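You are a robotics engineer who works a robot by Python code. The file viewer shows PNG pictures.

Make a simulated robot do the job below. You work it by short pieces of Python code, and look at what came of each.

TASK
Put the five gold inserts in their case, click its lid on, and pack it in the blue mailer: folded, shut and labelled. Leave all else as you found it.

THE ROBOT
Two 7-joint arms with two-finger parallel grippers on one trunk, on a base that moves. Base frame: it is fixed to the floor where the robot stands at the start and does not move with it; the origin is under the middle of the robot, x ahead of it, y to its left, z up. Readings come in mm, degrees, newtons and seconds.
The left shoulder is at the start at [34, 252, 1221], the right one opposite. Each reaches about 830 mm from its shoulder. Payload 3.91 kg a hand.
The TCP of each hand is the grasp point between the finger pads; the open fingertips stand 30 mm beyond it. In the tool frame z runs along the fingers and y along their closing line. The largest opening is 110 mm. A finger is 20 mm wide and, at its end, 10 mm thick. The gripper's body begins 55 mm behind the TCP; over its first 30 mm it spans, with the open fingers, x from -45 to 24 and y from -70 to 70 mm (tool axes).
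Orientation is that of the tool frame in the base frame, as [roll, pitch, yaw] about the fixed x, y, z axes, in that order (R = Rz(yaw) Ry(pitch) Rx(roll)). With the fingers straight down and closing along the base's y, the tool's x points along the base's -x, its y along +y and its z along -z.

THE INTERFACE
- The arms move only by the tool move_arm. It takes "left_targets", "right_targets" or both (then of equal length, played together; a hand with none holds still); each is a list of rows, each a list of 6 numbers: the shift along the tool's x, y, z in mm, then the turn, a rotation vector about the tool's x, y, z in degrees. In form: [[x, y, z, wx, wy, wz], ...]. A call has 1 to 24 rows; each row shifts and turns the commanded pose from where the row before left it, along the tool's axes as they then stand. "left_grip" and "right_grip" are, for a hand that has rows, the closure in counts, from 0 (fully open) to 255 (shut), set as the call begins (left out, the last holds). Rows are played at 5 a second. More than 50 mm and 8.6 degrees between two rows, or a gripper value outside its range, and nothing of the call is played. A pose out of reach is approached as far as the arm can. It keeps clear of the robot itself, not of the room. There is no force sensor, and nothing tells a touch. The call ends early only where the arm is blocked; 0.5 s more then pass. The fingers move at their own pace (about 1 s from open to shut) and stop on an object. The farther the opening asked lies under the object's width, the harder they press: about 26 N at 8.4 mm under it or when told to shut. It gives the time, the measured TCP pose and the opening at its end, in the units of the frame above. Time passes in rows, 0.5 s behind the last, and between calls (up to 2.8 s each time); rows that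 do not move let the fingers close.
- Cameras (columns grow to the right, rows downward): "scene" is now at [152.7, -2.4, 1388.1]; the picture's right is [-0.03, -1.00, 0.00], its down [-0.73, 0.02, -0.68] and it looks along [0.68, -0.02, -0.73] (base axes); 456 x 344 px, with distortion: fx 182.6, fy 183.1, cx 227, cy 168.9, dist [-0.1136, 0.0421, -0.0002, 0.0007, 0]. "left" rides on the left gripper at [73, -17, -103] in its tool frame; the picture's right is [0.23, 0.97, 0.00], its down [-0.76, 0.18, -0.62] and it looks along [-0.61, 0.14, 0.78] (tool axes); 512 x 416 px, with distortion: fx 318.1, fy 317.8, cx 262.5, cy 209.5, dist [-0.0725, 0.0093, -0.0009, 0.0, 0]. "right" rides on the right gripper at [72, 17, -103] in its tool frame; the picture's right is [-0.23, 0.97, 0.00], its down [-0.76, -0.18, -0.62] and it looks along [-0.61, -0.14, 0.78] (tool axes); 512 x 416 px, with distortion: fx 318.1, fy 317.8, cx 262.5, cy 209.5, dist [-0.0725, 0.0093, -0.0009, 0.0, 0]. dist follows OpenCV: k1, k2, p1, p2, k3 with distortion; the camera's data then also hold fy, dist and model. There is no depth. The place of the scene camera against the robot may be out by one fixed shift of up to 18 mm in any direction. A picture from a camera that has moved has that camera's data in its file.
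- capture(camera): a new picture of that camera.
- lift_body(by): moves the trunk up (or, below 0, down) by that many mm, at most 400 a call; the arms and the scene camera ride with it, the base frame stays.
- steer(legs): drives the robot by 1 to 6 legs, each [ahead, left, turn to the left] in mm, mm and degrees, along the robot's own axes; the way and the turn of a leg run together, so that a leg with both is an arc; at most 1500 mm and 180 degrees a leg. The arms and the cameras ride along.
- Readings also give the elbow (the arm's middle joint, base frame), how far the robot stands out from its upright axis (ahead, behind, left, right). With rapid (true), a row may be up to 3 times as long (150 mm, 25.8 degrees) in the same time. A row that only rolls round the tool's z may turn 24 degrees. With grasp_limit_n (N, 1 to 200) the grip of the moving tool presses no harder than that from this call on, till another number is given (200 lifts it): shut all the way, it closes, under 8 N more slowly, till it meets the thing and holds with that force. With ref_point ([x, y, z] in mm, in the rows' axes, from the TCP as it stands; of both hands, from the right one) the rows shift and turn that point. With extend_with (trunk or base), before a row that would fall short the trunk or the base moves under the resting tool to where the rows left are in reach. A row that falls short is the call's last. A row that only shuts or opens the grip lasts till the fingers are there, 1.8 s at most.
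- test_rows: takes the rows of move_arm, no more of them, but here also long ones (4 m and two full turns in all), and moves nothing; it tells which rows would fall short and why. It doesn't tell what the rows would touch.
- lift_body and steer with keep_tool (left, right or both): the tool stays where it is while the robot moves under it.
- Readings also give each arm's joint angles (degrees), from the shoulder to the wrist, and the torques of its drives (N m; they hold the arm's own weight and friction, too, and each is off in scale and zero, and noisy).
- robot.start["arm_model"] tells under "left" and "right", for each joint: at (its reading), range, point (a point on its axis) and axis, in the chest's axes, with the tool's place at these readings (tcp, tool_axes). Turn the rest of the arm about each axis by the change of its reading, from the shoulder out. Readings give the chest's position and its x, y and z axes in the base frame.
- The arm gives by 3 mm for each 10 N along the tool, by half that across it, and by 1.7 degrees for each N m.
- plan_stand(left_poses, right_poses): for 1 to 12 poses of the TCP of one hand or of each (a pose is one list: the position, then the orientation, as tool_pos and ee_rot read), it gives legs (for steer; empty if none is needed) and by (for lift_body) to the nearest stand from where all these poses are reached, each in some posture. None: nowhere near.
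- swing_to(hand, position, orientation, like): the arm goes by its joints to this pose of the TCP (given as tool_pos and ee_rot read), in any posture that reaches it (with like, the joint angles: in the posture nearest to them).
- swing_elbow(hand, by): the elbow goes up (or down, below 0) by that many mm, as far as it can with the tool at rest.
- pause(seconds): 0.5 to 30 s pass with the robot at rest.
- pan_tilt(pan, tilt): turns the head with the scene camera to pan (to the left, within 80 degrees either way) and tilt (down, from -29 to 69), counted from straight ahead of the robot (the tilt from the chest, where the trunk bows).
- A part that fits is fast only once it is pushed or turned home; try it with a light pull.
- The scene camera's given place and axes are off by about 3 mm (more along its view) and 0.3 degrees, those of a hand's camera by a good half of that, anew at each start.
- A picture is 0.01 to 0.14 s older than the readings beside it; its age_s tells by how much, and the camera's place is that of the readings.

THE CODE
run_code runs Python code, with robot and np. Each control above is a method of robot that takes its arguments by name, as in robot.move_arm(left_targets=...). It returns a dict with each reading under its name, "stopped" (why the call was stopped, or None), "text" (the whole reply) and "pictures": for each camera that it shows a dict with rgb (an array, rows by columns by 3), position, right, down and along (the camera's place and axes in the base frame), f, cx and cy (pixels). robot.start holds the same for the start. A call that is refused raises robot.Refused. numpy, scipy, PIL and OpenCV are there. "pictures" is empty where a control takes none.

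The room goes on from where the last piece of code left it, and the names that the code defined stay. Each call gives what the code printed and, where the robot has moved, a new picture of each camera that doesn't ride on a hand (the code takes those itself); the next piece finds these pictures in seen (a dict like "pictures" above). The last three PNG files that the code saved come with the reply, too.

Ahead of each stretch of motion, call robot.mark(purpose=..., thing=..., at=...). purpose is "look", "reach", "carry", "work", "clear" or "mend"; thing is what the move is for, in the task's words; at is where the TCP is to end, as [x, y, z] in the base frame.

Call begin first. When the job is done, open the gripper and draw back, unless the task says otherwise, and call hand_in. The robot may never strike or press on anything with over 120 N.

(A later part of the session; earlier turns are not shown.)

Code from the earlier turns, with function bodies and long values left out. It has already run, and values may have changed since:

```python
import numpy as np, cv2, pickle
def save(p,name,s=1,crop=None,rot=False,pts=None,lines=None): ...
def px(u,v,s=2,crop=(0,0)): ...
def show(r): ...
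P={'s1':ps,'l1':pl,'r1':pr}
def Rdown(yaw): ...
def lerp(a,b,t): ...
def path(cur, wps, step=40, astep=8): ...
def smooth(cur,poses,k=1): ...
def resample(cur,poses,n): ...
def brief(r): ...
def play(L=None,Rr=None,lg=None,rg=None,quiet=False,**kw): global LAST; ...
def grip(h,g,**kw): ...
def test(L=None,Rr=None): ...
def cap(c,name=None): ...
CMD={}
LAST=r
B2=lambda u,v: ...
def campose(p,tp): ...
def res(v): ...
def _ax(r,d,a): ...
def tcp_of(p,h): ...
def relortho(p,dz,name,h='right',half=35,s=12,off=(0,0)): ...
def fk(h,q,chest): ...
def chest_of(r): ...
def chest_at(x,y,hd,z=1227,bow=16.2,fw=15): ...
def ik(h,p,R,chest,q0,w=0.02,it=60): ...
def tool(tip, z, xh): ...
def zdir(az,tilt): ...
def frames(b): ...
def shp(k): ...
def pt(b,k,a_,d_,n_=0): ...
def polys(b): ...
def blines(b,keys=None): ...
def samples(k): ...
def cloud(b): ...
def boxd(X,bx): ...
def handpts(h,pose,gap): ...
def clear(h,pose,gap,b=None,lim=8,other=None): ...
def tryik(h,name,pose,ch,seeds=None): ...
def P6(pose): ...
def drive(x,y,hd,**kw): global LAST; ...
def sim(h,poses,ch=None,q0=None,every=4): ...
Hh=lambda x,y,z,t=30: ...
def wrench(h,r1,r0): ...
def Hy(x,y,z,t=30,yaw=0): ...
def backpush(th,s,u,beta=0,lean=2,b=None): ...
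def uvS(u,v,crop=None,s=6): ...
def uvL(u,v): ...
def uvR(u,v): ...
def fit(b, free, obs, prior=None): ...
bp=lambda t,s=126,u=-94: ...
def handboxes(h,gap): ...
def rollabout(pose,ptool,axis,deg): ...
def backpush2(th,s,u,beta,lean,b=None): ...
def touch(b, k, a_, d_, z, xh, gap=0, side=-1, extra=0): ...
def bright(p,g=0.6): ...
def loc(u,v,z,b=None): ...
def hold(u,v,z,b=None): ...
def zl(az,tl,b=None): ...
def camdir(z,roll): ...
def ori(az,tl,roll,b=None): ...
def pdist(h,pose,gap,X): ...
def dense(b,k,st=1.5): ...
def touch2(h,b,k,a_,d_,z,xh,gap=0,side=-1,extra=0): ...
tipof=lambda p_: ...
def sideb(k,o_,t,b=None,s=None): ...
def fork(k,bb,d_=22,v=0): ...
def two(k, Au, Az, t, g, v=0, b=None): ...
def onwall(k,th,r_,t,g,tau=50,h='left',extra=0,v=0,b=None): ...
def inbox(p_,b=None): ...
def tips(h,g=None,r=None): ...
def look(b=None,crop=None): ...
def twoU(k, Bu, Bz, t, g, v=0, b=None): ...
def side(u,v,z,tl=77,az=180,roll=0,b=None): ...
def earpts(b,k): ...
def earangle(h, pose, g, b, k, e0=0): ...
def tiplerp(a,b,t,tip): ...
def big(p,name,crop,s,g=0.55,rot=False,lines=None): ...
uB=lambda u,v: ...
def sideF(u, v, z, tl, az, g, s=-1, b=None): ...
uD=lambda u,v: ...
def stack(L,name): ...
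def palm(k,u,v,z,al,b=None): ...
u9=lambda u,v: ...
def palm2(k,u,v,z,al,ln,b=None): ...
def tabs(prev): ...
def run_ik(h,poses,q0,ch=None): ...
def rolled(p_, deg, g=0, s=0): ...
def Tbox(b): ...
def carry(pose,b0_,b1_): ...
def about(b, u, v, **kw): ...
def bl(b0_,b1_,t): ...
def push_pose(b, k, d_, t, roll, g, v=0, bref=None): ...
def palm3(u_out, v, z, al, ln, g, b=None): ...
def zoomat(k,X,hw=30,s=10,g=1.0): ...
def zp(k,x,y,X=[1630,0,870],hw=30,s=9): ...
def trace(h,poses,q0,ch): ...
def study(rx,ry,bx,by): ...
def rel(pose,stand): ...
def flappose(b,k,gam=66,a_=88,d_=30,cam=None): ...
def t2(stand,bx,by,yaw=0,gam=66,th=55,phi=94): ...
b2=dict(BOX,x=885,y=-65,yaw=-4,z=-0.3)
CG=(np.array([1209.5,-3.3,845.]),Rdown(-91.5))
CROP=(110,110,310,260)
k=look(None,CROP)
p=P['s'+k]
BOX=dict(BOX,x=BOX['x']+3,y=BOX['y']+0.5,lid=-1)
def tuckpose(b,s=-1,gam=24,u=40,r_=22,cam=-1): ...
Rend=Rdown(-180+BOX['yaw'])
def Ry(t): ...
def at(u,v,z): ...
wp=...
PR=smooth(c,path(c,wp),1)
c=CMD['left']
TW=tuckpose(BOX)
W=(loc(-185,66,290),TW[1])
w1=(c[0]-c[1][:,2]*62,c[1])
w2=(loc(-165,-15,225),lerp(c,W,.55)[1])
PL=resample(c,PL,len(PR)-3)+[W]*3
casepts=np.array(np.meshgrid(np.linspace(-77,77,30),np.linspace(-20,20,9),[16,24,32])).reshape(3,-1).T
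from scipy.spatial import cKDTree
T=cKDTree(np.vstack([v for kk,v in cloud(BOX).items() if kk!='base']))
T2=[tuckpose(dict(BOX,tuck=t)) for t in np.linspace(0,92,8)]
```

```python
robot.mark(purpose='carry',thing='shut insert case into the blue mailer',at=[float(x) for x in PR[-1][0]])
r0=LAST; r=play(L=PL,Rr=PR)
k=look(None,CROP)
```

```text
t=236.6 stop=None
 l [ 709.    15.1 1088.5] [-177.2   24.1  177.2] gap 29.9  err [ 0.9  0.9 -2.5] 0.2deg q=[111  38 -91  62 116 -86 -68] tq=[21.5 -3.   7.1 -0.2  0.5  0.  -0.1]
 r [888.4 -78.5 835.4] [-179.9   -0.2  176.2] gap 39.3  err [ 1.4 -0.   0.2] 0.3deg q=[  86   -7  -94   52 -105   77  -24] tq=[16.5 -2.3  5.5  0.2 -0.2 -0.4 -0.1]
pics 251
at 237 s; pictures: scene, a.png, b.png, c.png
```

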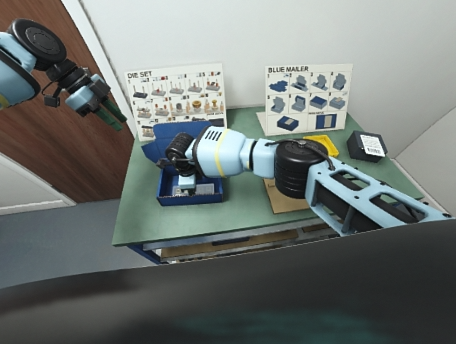

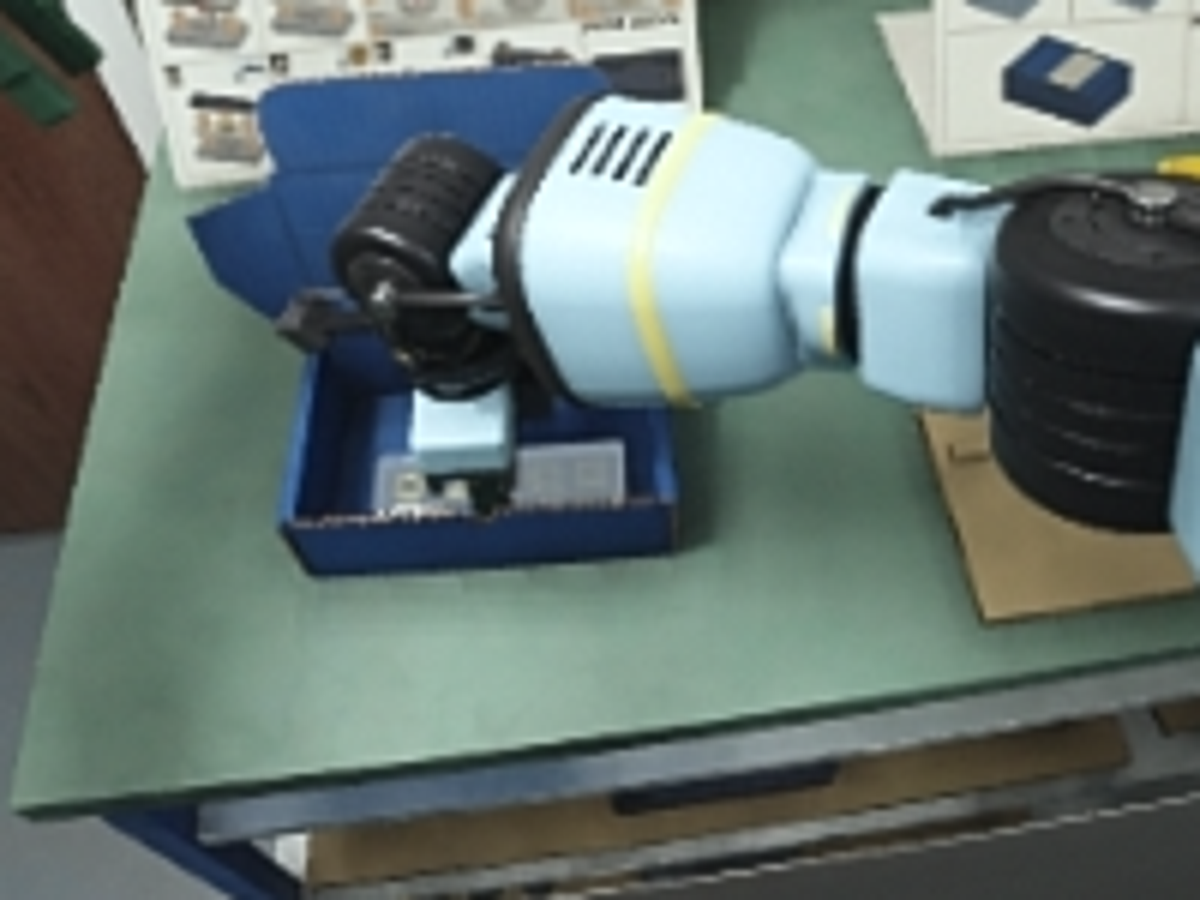

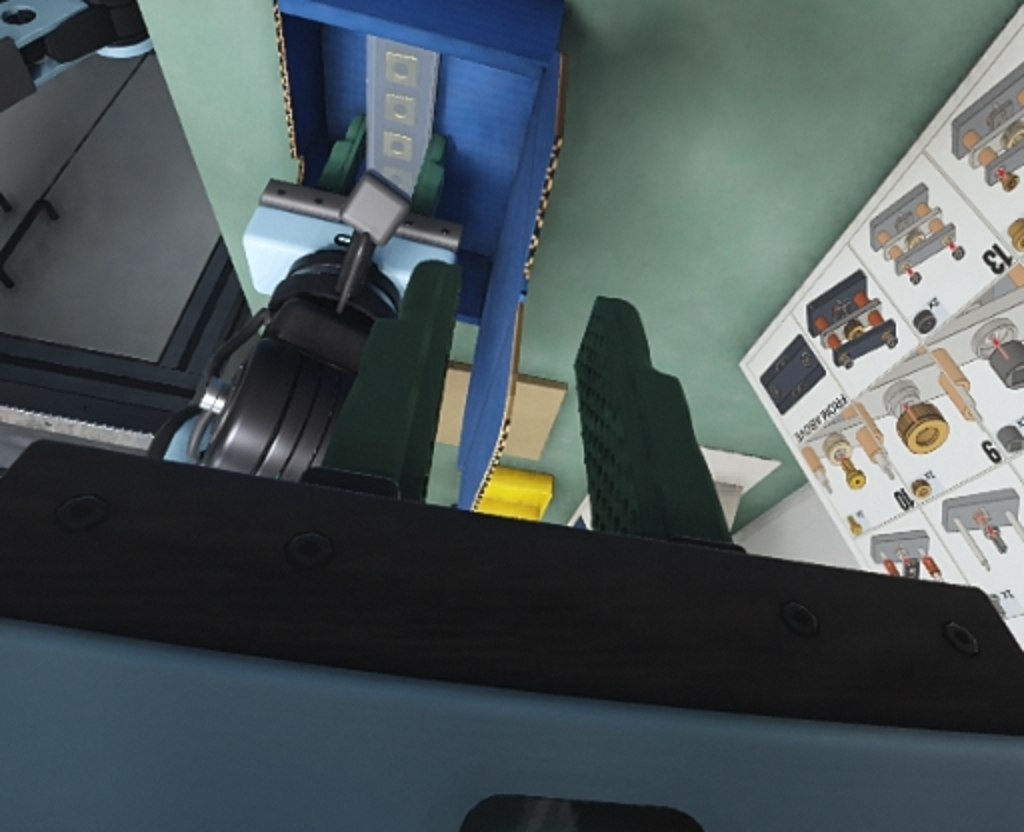

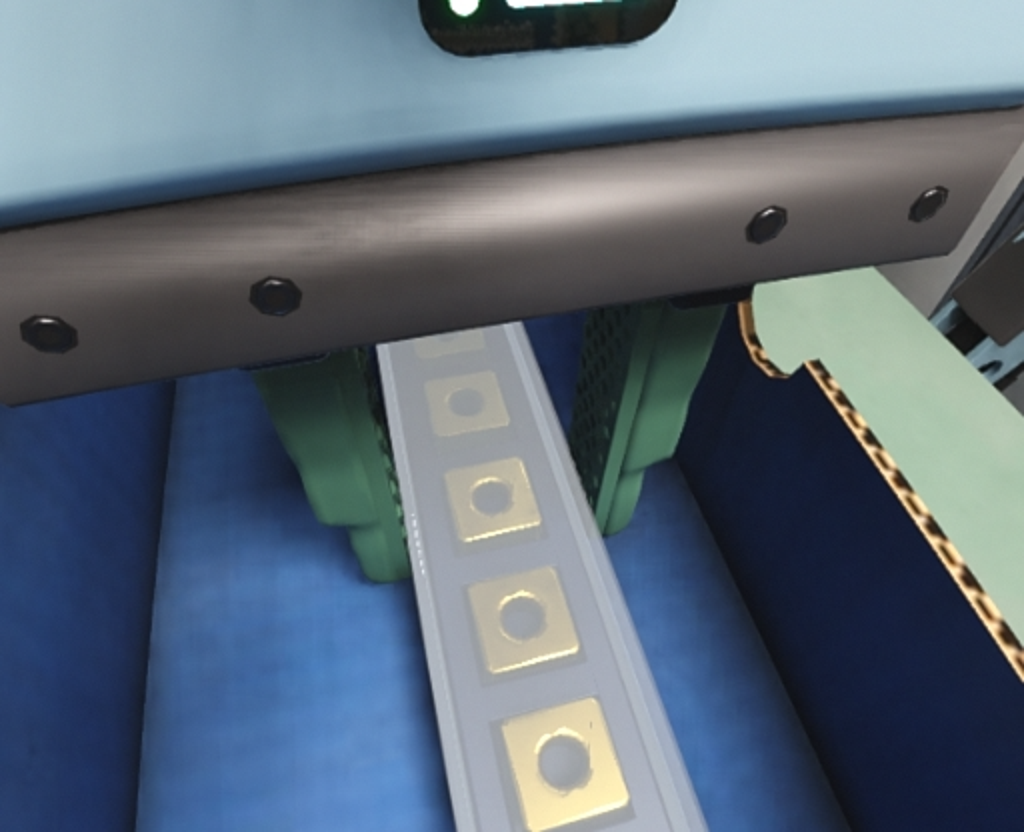

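```python
big(P['l251'],'a.png',(125,0,305,270),4,g=0.7,lines=blines(BOX,['front','back','lid','tuck','dustL','dustR','sL','sR']))
save(P['r251'],'b.png',2,rot=True,lines=blines(BOX,['front','back','base']))
big(P['s251'],'c.png',(255,58,358,140),11,g=1.1)
print(wrench('right',LAST,r0))
```

```text
[ 2.  -0.9  5.5]
at 237 s; pictures: a.png, b.png, c.png
```

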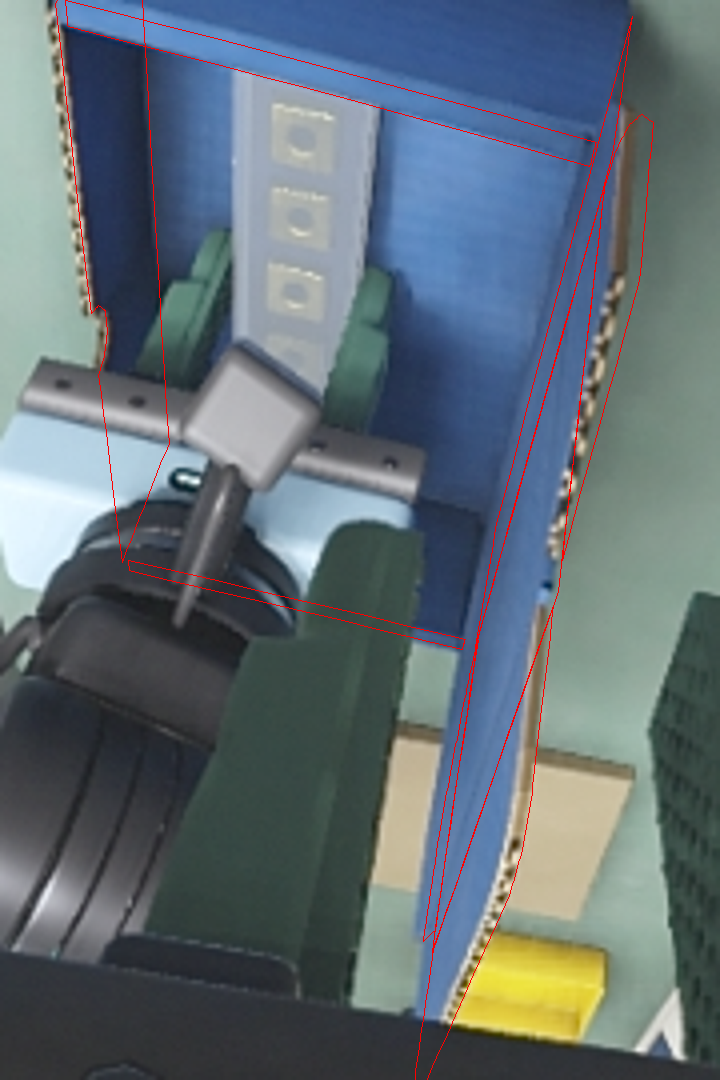

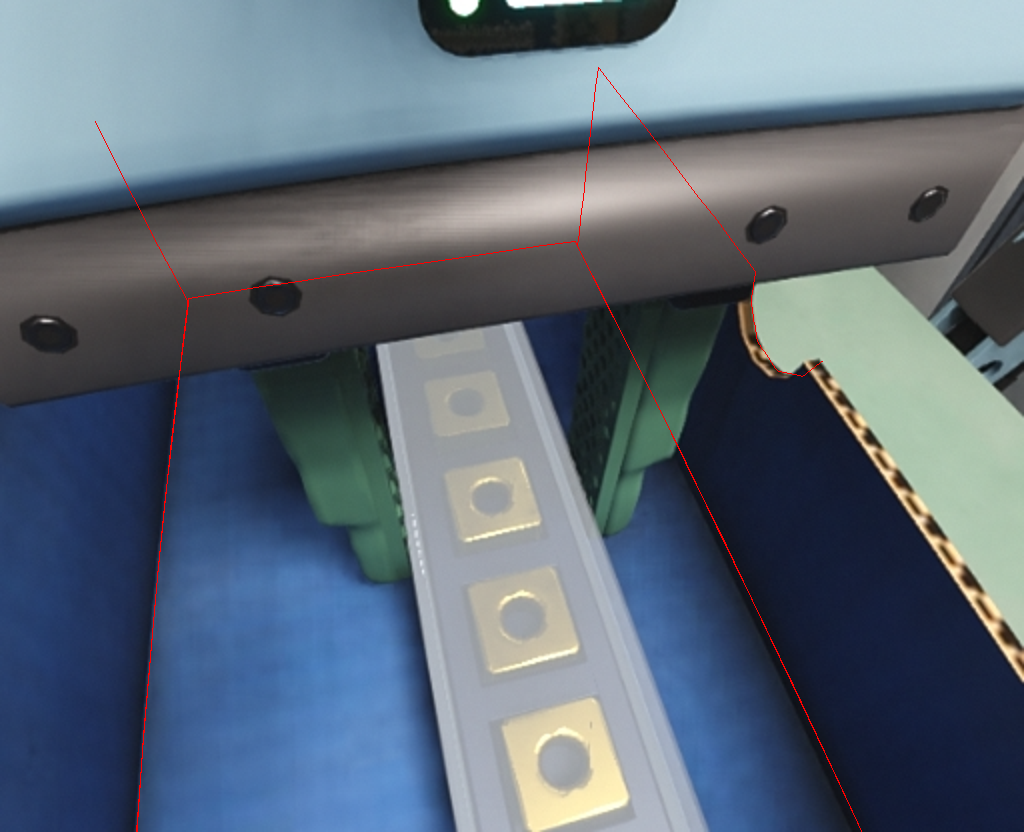

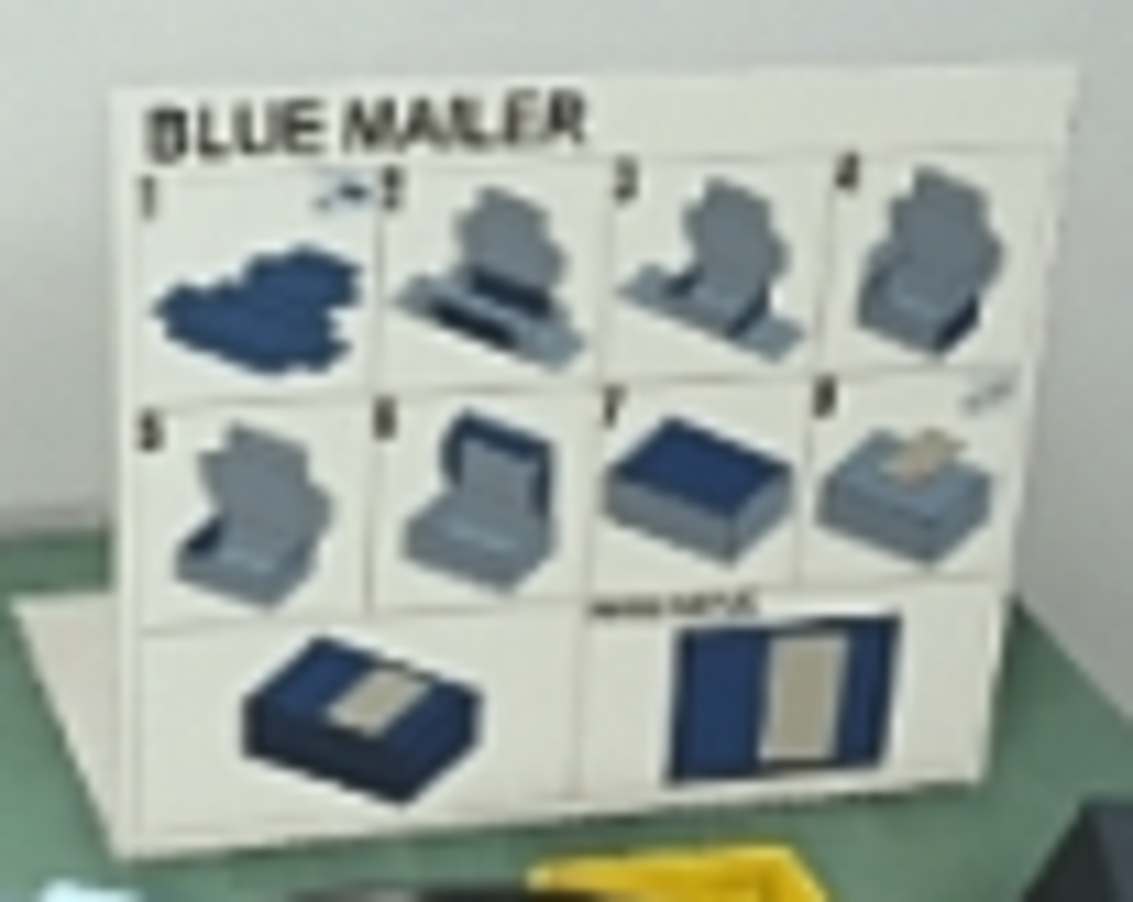

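```python
f4=lambda x,y:px(x,y,4,(125,0))
obs=[('l251','dustL',104,54,f4(619,276)),('l251','dustL',58,54,f4(629,112)),('l251','dustL',122,0,f4(552,556)),('l251','tuck',-93,0,f4(541,606)),('l251','tuck',-89,53,f4(513,848)),
     ('l251','front',-12,62,f4(86,313)),('r251','front',-12,62,uvR(812,363)),('l251','sL',64,6.5,f4(585,163)),('l251','sL',-64,6.5,f4(64,26)),('l251','dustR',104,54,f4(418,935))]
for free in (['x','y','yaw','lid','front'],['x','y','yaw','back','lid','front','dustL']):
    bf=fit(BOX,free,obs); print({k:round(float(bf[k]),1) for k in free})
```

```text
{'x': '888.3±1.4', 'y': '-65.1±2.0', 'yaw': '-3.6±0.3', 'lid': '-1.1±0.5', 'front': '90.0±1.7'} res [0.9 2.1 0.5 0.8 0.7 0.6 0.2 0.8 0.8 1.3]
{'x': 888.3, 'y': -65.1, 'yaw': -3.6, 'lid': -1.1, 'front': 90.0}
{'x': '888.2±1.3', 'y': '-64.4±1.9', 'yaw': '-3.8±0.3', 'back': '90.8±2.3', 'lid': '-4.2±3.1', 'front': '89.5±1.7', 'dustL': '0.9±1.5'} res [0.4 0.8 0.5 0.7 0.3 0.6 0.2 0.1 0.2 1.1]
{'x': 888.2, 'y': -64.4, 'yaw': -3.8, 'back': 90.8, 'lid': -4.2, 'front': 89.5, 'dustL': 0.9}
at 237 s; pictures: none, as the robot has not moved
```

```python
BOX=dict(BOX,x=888.3,y=-64.7,yaw=-3.7,back=90,lid=-3,front=90)
def back(p_,d): return (p_[0]-p_[1][:,2]*d,p_[1])
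def attip(t,R): return (np.array(t)-30*R[:,2],R)
FR=flappose(BOX,'R'); c=CMD['right']; preR=back(FR,42)
wp=[(c[0],c[1]),(c[0]+[0,0,20],c[1],20),(c[0]+[0,0,72],c[1],30),attip(loc(115,-8,165),lerp(c,preR,.7)[1]),attip(inbox(tipof(preR))*0+loc(143,35,196),preR[1]),preR]
PR=[c]+smooth(c,path(c,wp[1:],42),1)
TW=tuckpose(BOX); c=CMD['left']
pl=smooth(c,path(c,[back(TW,48)+(35,),TW+(18,)]),1)
PL=[c]*(len(PR)-len(pl))+pl
for i,(a_,b_) in enumerate(zip(PL,PR)):
    print(i,inbox(tipof(b_)).round(),clear('right',b_,50,BOX,14,other=('left',a_,30)),'|',inbox(tipof(a_)).round(),clear('left',a_,30,BOX,12))
test(L=PL,Rr=PR);
```

```text
0 [ -0. -14.   4.] ['base:tip+ 4', 'front:root- 9', 'lid:body 10', 'BENCH:tip+ 5'] | [-173.   66.  263.] []
1 [ -0. -14.  26.] ['front:fing- 13', 'lid:body 11'] | [-173.   66.  263.] []
2 [ -0. -14.  50.] ['lid:body 13'] | [-173.   66.  263.] []
3 [  7. -14.  75.] ['lid:body 13'] | [-173.   66.  263.] []
4 [ 28. -12.  98.] ['lid:body 13', 'tuck:body 13'] | [-144.   69.  262.] []
5 [ 57. -11. 120.] ['lid:body 13', 'tuck:body 12'] | [-116.   72.  261.] []
6 [ 86. -10. 143.] ['tuck:body 11'] | [-88.  74. 260.] []
7 [111.  -3. 163.] [] | [-65.  76. 255.] []
8 [129.  14. 180.] [] | [-53.  76. 244.] []
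9 [140.  39. 190.] [] | [-46.  76. 229.] []
10 [145.  74. 189.] [] | [-40.  75. 215.] []
every row is in reach
at 237 s; pictures: scene
```

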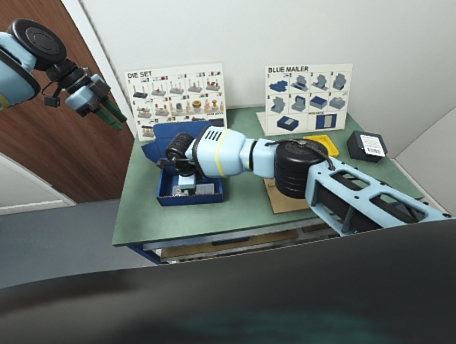

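```python
robot.mark(purpose='reach',thing="mailer's tuck flap and right dust flap (after letting the case go)",at=[float(x) for x in TW[0]])
r=play(L=PL,Rr=PR,rg=51)
k=look(None,CROP)
save(P['l'+k],'b.png',2,lines=blines(BOX,['lid','tuck','dustL','sL']));save(P['r'+k],'c.png',2,rot=True,lines=blines(BOX,['lid','tuck','dustR','sR']))
```

```text
t=239.5 stop=None
 l [ 838.8   16.5 1043.6] [-176.8   24.   177.4] gap 29.9  err [-2.3  1.6  0.4] 0.2deg q=[107  25 -93  63 113 -77 -57] tq=[21.5 -2.   6.3  0.7  0.3  0.2 -0.2]
 r [1050.3    1.  1014. ] [-176.5  -23.8  175. ] gap 50.4  err [ 0.7  0.9 -3.6] 0.3deg q=[ 94  24 -74  69 -86  81 -43] tq=[19.7  1.2  7.9  1.2  0.3 -0.4  0. ]
pics 254
at 240 s; pictures: scene, a.png, b.png, c.png
```

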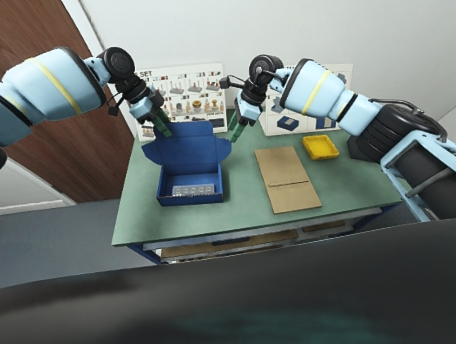

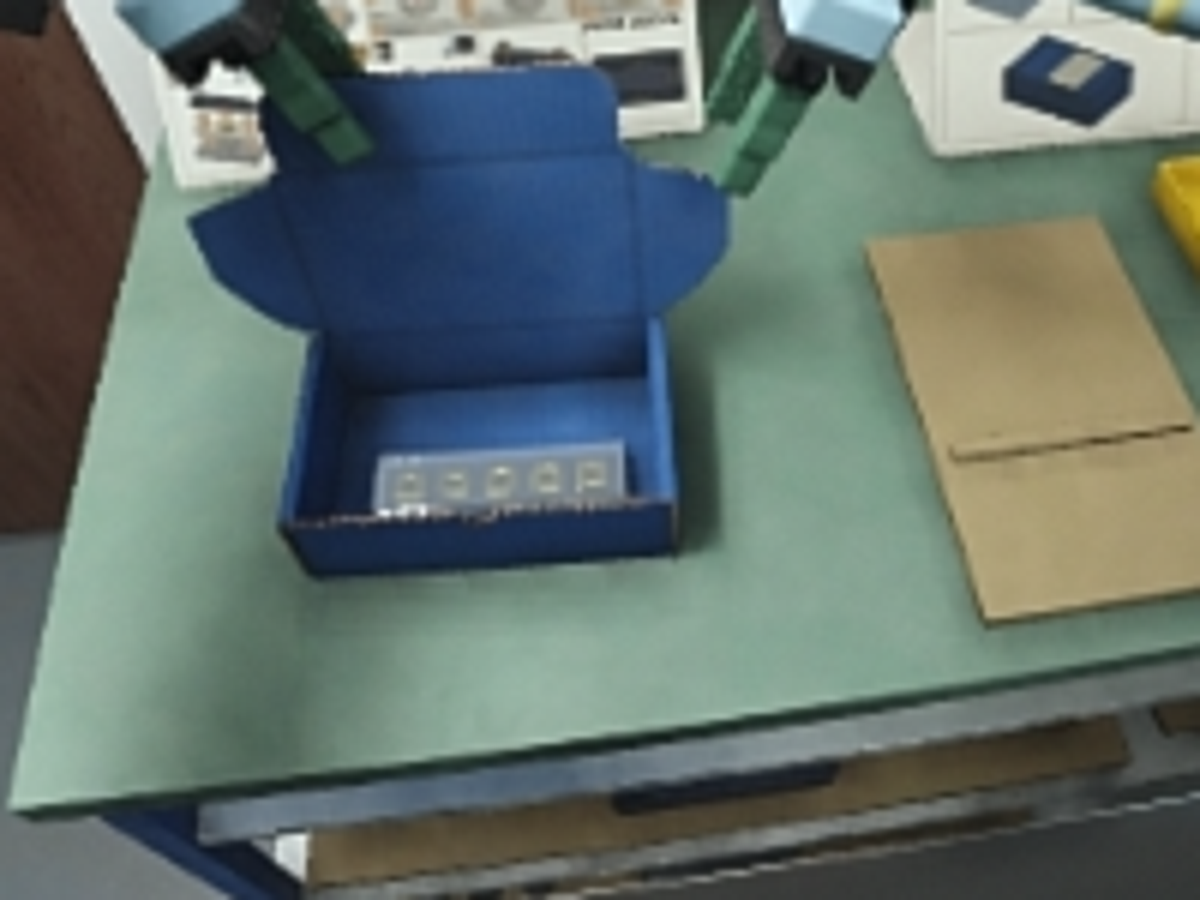

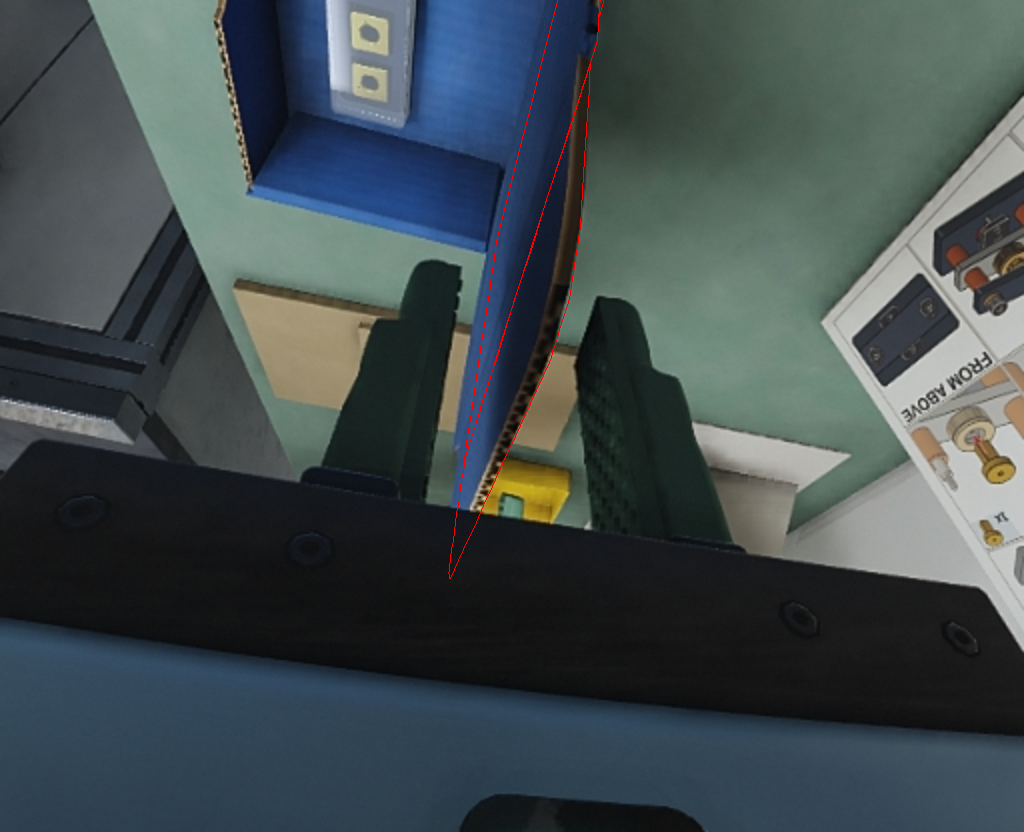

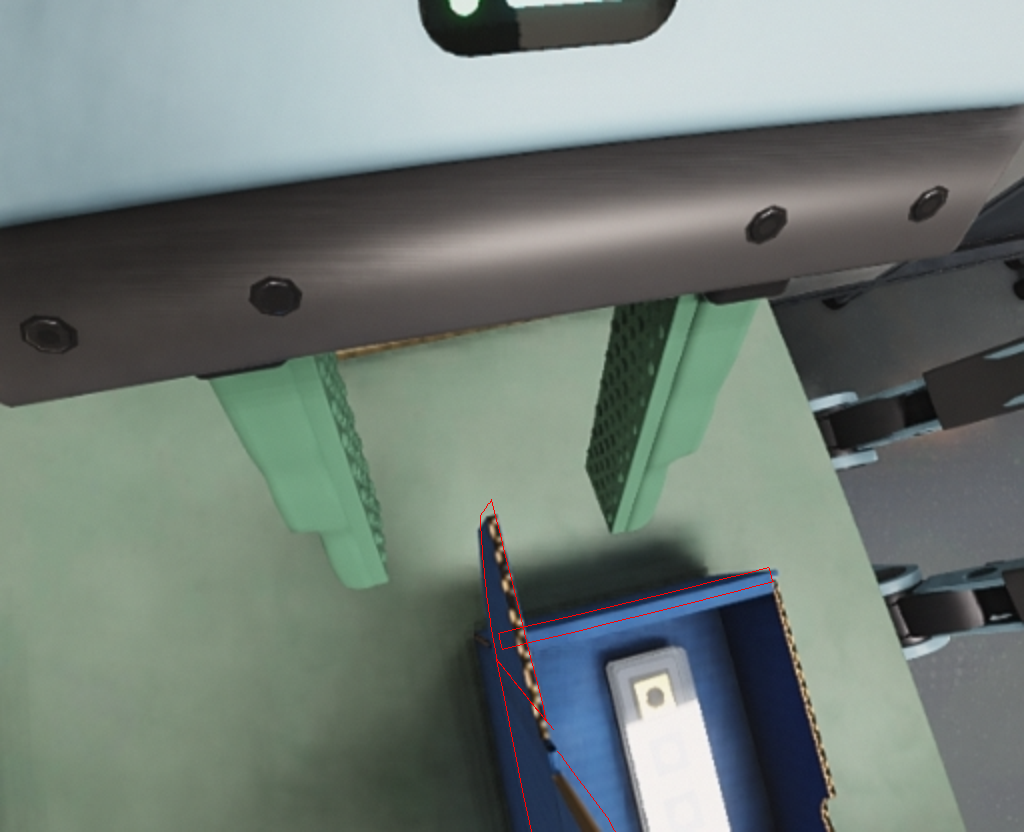

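```python
BOX=dict(BOX,lid=-2.7)
off=np.array([1.0,-1.0,0])
T0=tuckpose(BOX); robot.mark(purpose='work',thing="mailer's tuck flap (fold it along its crease)",at=[float(x) for x in tuckpose(dict(BOX,tuck=86))[0]])
play(L=[(T0[0]+off,T0[1])],lg=0,grasp_limit_n=14,quiet=True); r0=LAST; print(r0['left_finger_gap'])
PL=[tuckpose(dict(BOX,tuck=t)) for t in [5,12]+list(np.linspace(20,86,9))]
PL=[(p_[0]+off,p_[1]) for p_ in PL]
r=play(L=PL)
k=look(dict(BOX,tuck=86),CROP)
```

```text
4.2
t=243.4 stop=None
 l [839.1 -38.2 999.3] [ 96.2   2.6 152.2] gap 2.5  err [ 0.3  0.1 -0.3] 0.3deg q=[ 71  48 -84 115 -31 -40   8] tq=[15.2 -0.   7.6  3.5 -0.9 -0.  -0.2]
 r [1050.2    0.7 1014.1] [-176.7  -23.8  175. ] gap 50.4  err [ 0.6  0.6 -3.5] 0.2deg q=[ 95  24 -74  70 -86  81 -43] tq=[20.2  0.8  8.1  1.   0.4 -0.3 -0.1]
pics 257
at 243 s; pictures: scene, a.png, b.png, c.png
```

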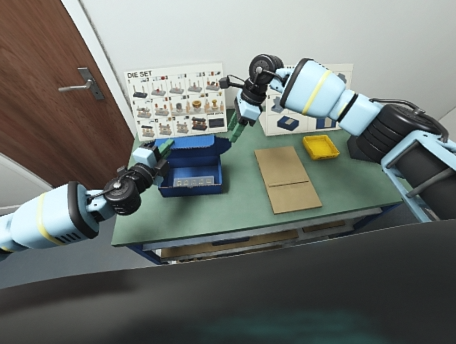

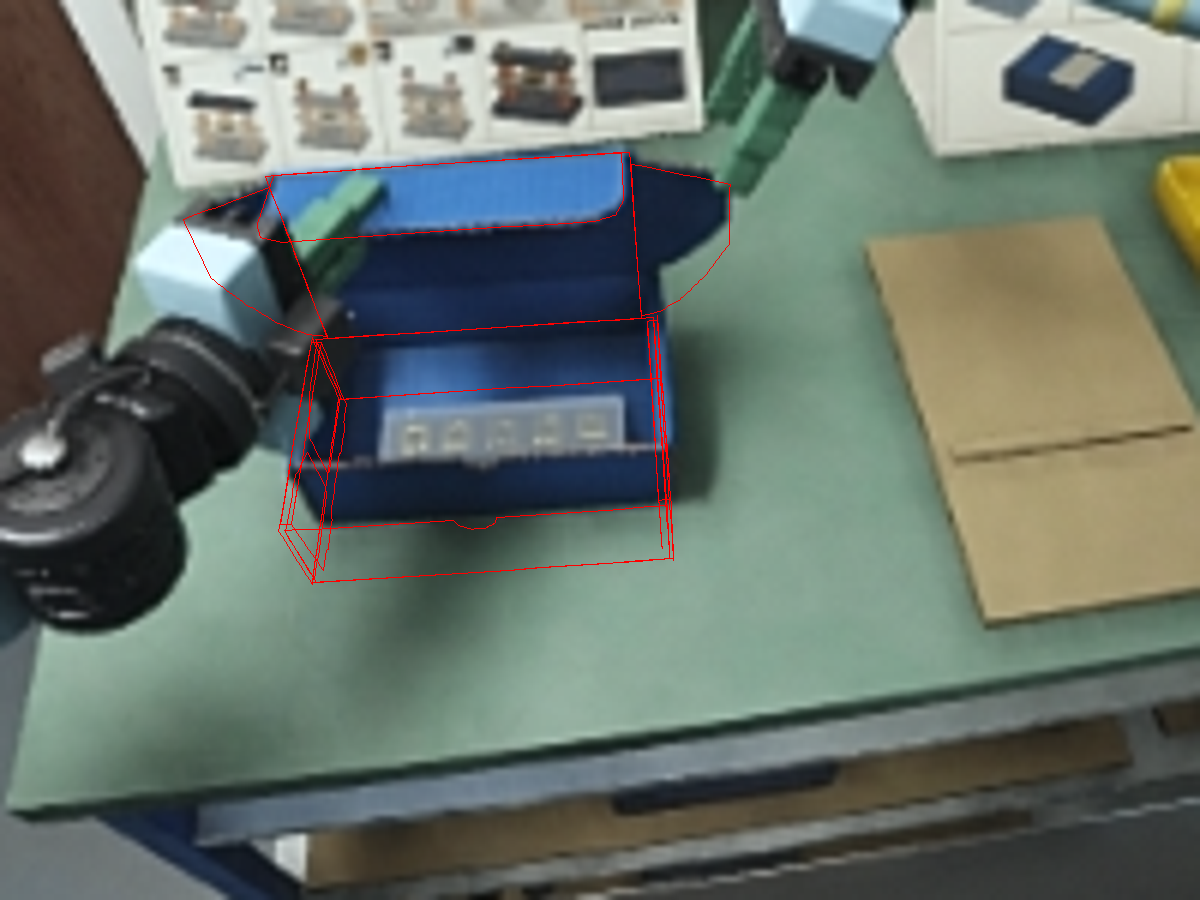

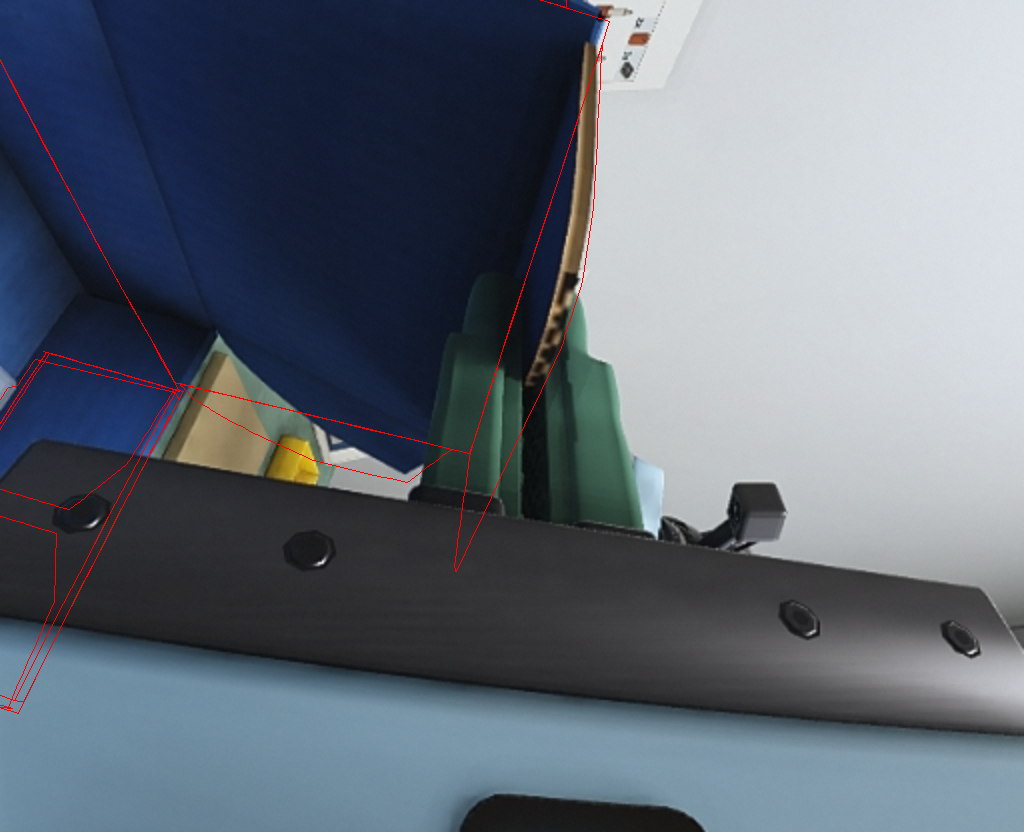

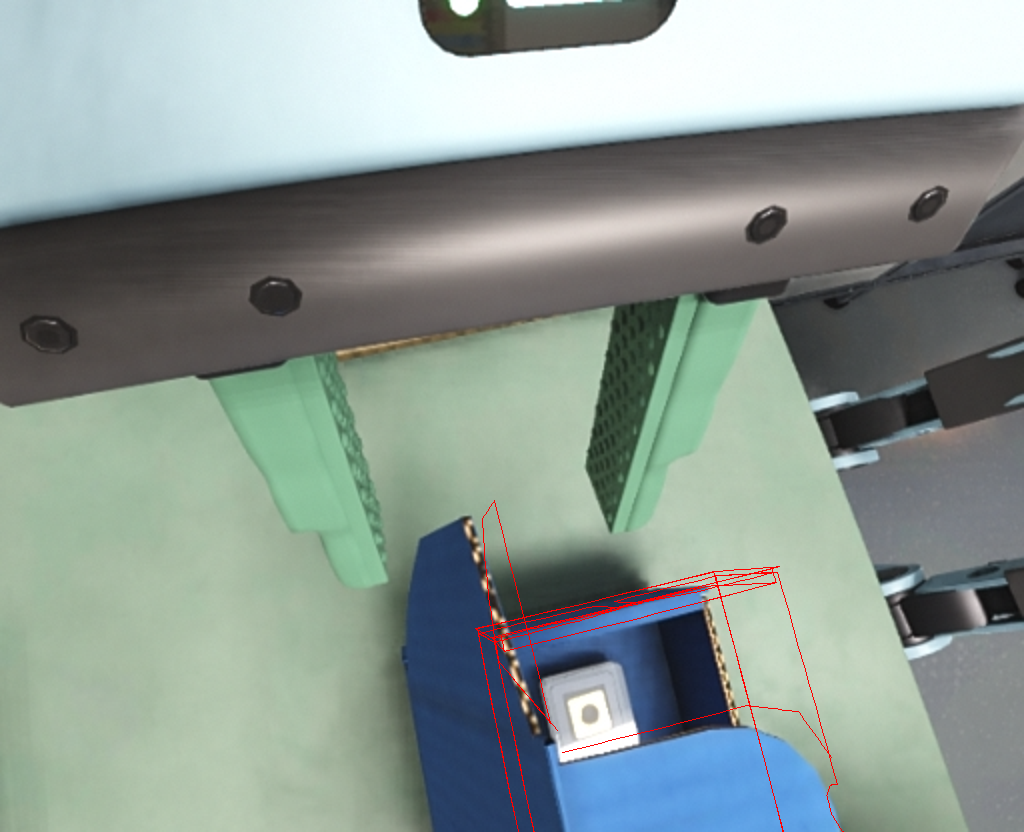

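```python
S6=lambda x,y:px(x,y,6,CROP[:2])
obs=[('s257','front',-105.2,62,S6(292,468)),('s257','front',105.2,62,S6(664,445)),('s257','front',-105.2,0,S6(328,523)),('s257','front',105.2,0,S6(666,500)),
('l257','lid',97.5,0,uvL(216,331)),('l257','base',100,66,uvL(80,293)),('l257','dustR',104,54,uvL(408,473)),('l257','tuck',-93,0,uvL(590,42)),('l257','tuck',-89,53,uvL(571,280)),
('r257','dustR',104,54,uvR(467,517)),('r257','dustR',58,54,uvR(420,540)),('r257','front',101,62,uvR(706,598)),('r257','dustR',122,0,uvR(536,735)),('r257','base',100,-66,uvR(656,620))]
b=dict(BOX,y=BOX['y']+33,lid=12,tuck=72,rx=0.)
bf=fit(b,['x','y','yaw','z','rx','lid','tuck'],obs)
bg=fit(b,['x','y','yaw','lid','tuck','back'],obs)
save(P['l257'],'b.png',2,lines=blines(bf,['lid','tuck','dustR','sR','base','back']));save(P['r257'],'c.png',2,rot=True,lines=blines(bf,['lid','tuck','dustR','sR','front']))
big(P['s257'],'a.png',(135,115,245,215),11,g=0.8,lines=blines(bf,['front','lid','tuck','dustL','dustR','sR','base']))
```

```text
{'x': '890.1±1.3', 'y': '-27.6±1.7', 'yaw': '-4.0±0.3', 'z': '1.5±1.5', 'rx': '-0.3±0.8', 'lid': '13.5±1.3', 'tuck': '69.6±0.9'} res [0.5 0.3 1.5 0.6 3.9 2.1 0.4 0.2 0.1 0.7 1.5 4.1 0.4 5.3]
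{'x': '890.0±1.3', 'y': '-27.4±1.6', 'yaw': '-4.0±0.3', 'lid': '14.3±3.0', 'tuck': '69.3±1.3', 'back': '89.1±2.0'} res [0.7 0.5 1.3 0.6 4.  1.8 0.5 0.2 0.1 0.6 1.3 4.  0.3 5.3]
at 243 s; pictures: b.png, c.png, a.png
```

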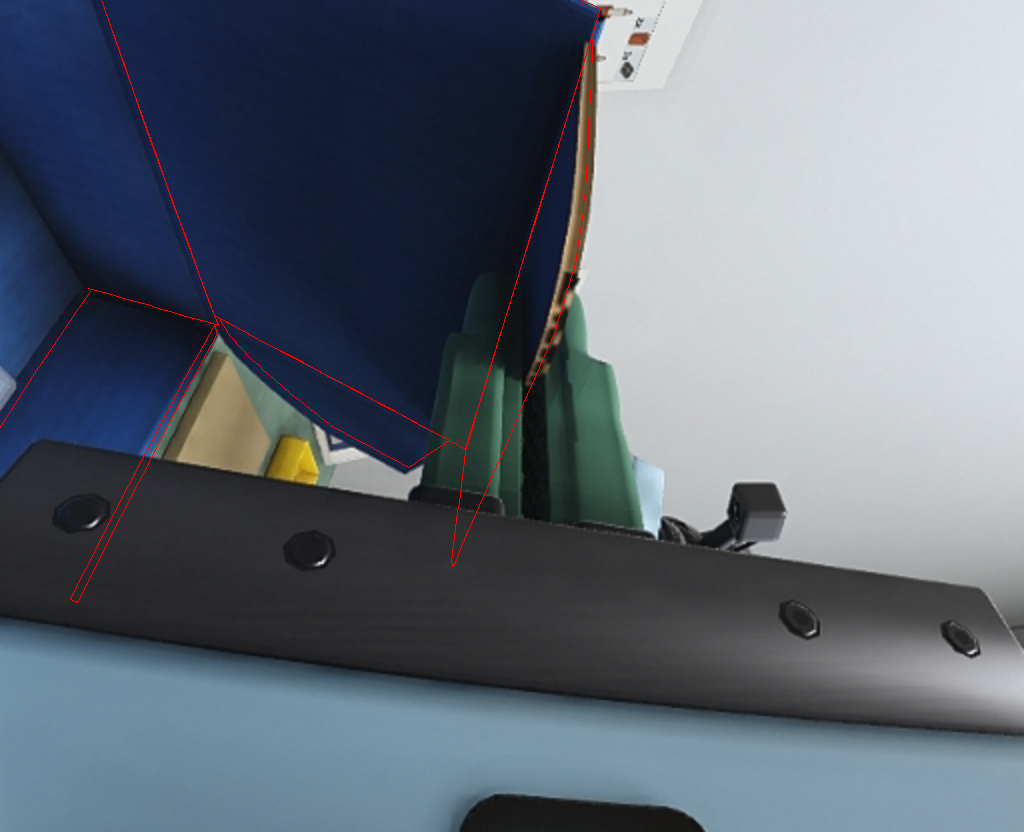

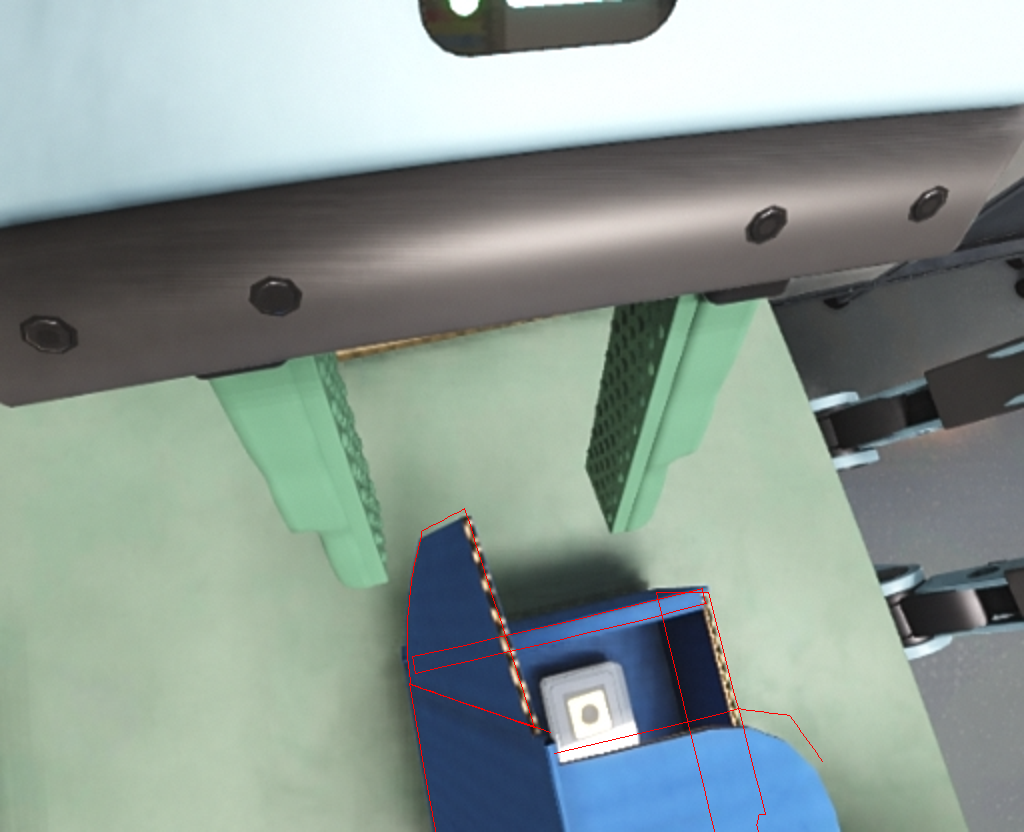

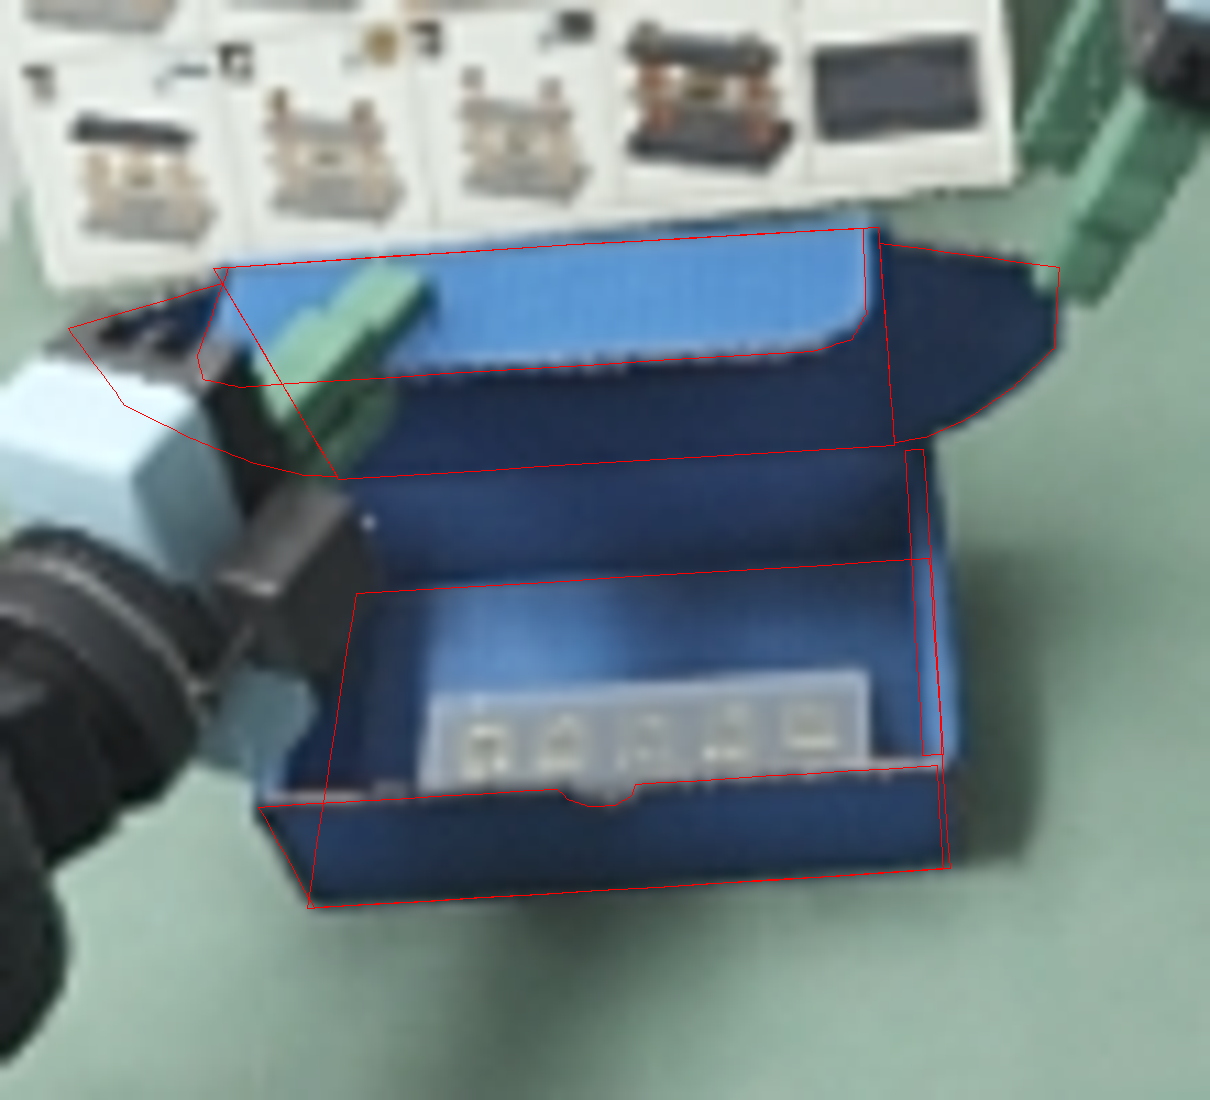

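```python
B1=dict(BOX,x=889.8,y=-27.8,yaw=-4,lid=13.5,tuck=69.5)
BOX=dict(B1,lid=5,tuck=38)
def carry_panel(pose,b0,b1,k):
    F0,F1=frames(b0)[k],frames(b1)[k]; A0,A1=np.array(F0[1:]).T,np.array(F1[1:]).T; Rr_=A1@A0.T
    return (F1[0]+Rr_@(pose[0]-F0[0]),Rr_@pose[1])
c=CMD['left']; ret=[carry_panel(c,B1,bl(B1,BOX,t),'tuck') for t in np.linspace(0,1,6)[1:]]
preL=back(flappose(BOX,'L'),42); preR=back(flappose(BOX,'R'),42)
e=back(ret[-1],52)
PL=smooth(c,ret+path(ret[-1],[e+(26,),attip(loc(-135,35,238),lerp(e,preL,.72)[1]),preL],35),1)
PR=[CMD['right']]*(len(PL)-4)+path(CMD['right'],[preR+(5,2.1)])[-4:]
PR=[CMD['right']]*(len(PL)-4)+[lerp(CMD['right'],preR,t) for t in(.2,.5,.8,1)]
for i,(a_,b_) in enumerate(zip(PL,PR)):
    bb=bl(B1,BOX,min(1,(i+1)/5))
    print(i,inbox(tipof(b_)).round(),clear('right',b_,30,bb,14,other=('left',a_,30)),'|',inbox(tipof(a_)).round(),clear('left',a_,30,bb,14))
test(L=PL,Rr=PR);
def t3(b,th=55,phi=94,gam=66):
    PP={}
    for h,k in(('left','L'),('right','R')):
        PP[h]=[flappose(dict(b,**{'dust'+k:t}),k,gam) for t in np.linspace(0,phi,7)]+[flappose(dict(b,lid=t,**{'dust'+k:phi}),k,gam) for t in np.linspace(b['lid'],th,11)[1:]]
    return PP
PP=t3(BOX); test(L=PL[4::3]+PP['left'],Rr=PR[4::3]+PP['right']); print(len(PL[4::3]))
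```

```text
0 [145.  38. 189.] [] | [-38.  18. 199.] ['tuck:tip- 12']
1 [145.  38. 189.] [] | [-38.  24. 203.] ['tuck:tip- 12']
2 [145.  38. 189.] [] | [-38.  29. 206.] ['tuck:tip- 12']
3 [145.  38. 189.] [] | [-38.  35. 209.] ['tuck:tip- 12']
4 [145.  38. 189.] [] | [-41.  36. 216.] ['tuck:tip- 13']
5 [145.  38. 189.] [] | [-49.  25. 230.] ['tuck:tip- 12']
6 [145.  38. 189.] [] | [-61.  15. 242.] ['tuck:tip- 12']
7 [145.  38. 189.] [] | [-78.  16. 244.] ['tuck:tip- 12']
8 [145.  38. 189.] [] | [-97.  22. 242.] ['tuck:tip- 13']
9 [145.  41. 189.] [] | [-116.   29.  240.] []
10 [145.  47. 189.] [] | [-131.   36.  232.] []
11 [145.  52. 189.] [] | [-140.   46.  213.] []
12 [145.  56. 189.] [] | [-145.   56.  189.] []
every row is in reach
every row is in reach
3
at 243 s; pictures: scene
```

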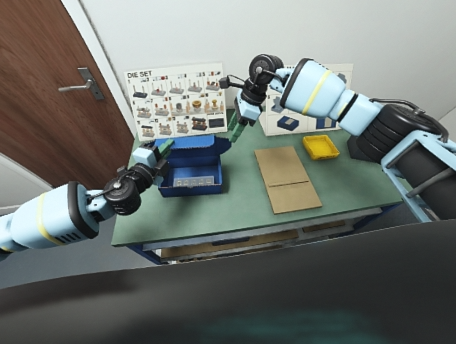

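```python
e=back(ret[-1],58)
PL=smooth(c,ret+path(ret[-1],[e+(29,),attip(loc(-135,35,240),lerp(e,preL,.72)[1]),preL],36),1)
PR=[CMD['right']]*(len(PL)-4)+[lerp(CMD['right'],(preR[0]+[0,0,3],preR[1]),t) for t in(.2,.5,.8,1)]
robot.mark(purpose='reach',thing="mailer's two dust flaps (after letting the tuck flap go)",at=[float(x) for x in preL[0]])
r=play(L=PL,Rr=PR,lg=30)
k=look(BOX,CROP)
```

```text
t=247.0 stop=None
 l [ 739.2   37.2 1016.5] [174.5  24.  173.5] gap 30.6  err [ 2.1  0.6 -0.7] 0.3deg q=[ 109   35 -101   64  117  -69  -72] tq=[20.2 -2.2  6.4 -1.   0.4  0.2 -0.1]
 r [1050.9   16.3 1019.5] [174.4 -23.9 178.3] gap 50.4  err [ 1.   1.6 -0.7] 0.1deg q=[ 94  25 -75  73 -91  75 -42] tq=[20.   0.4  8.2  0.8  0.2 -0.4 -0. ]
pics 260
at 247 s; pictures: scene, a.png, b.png, c.png
```

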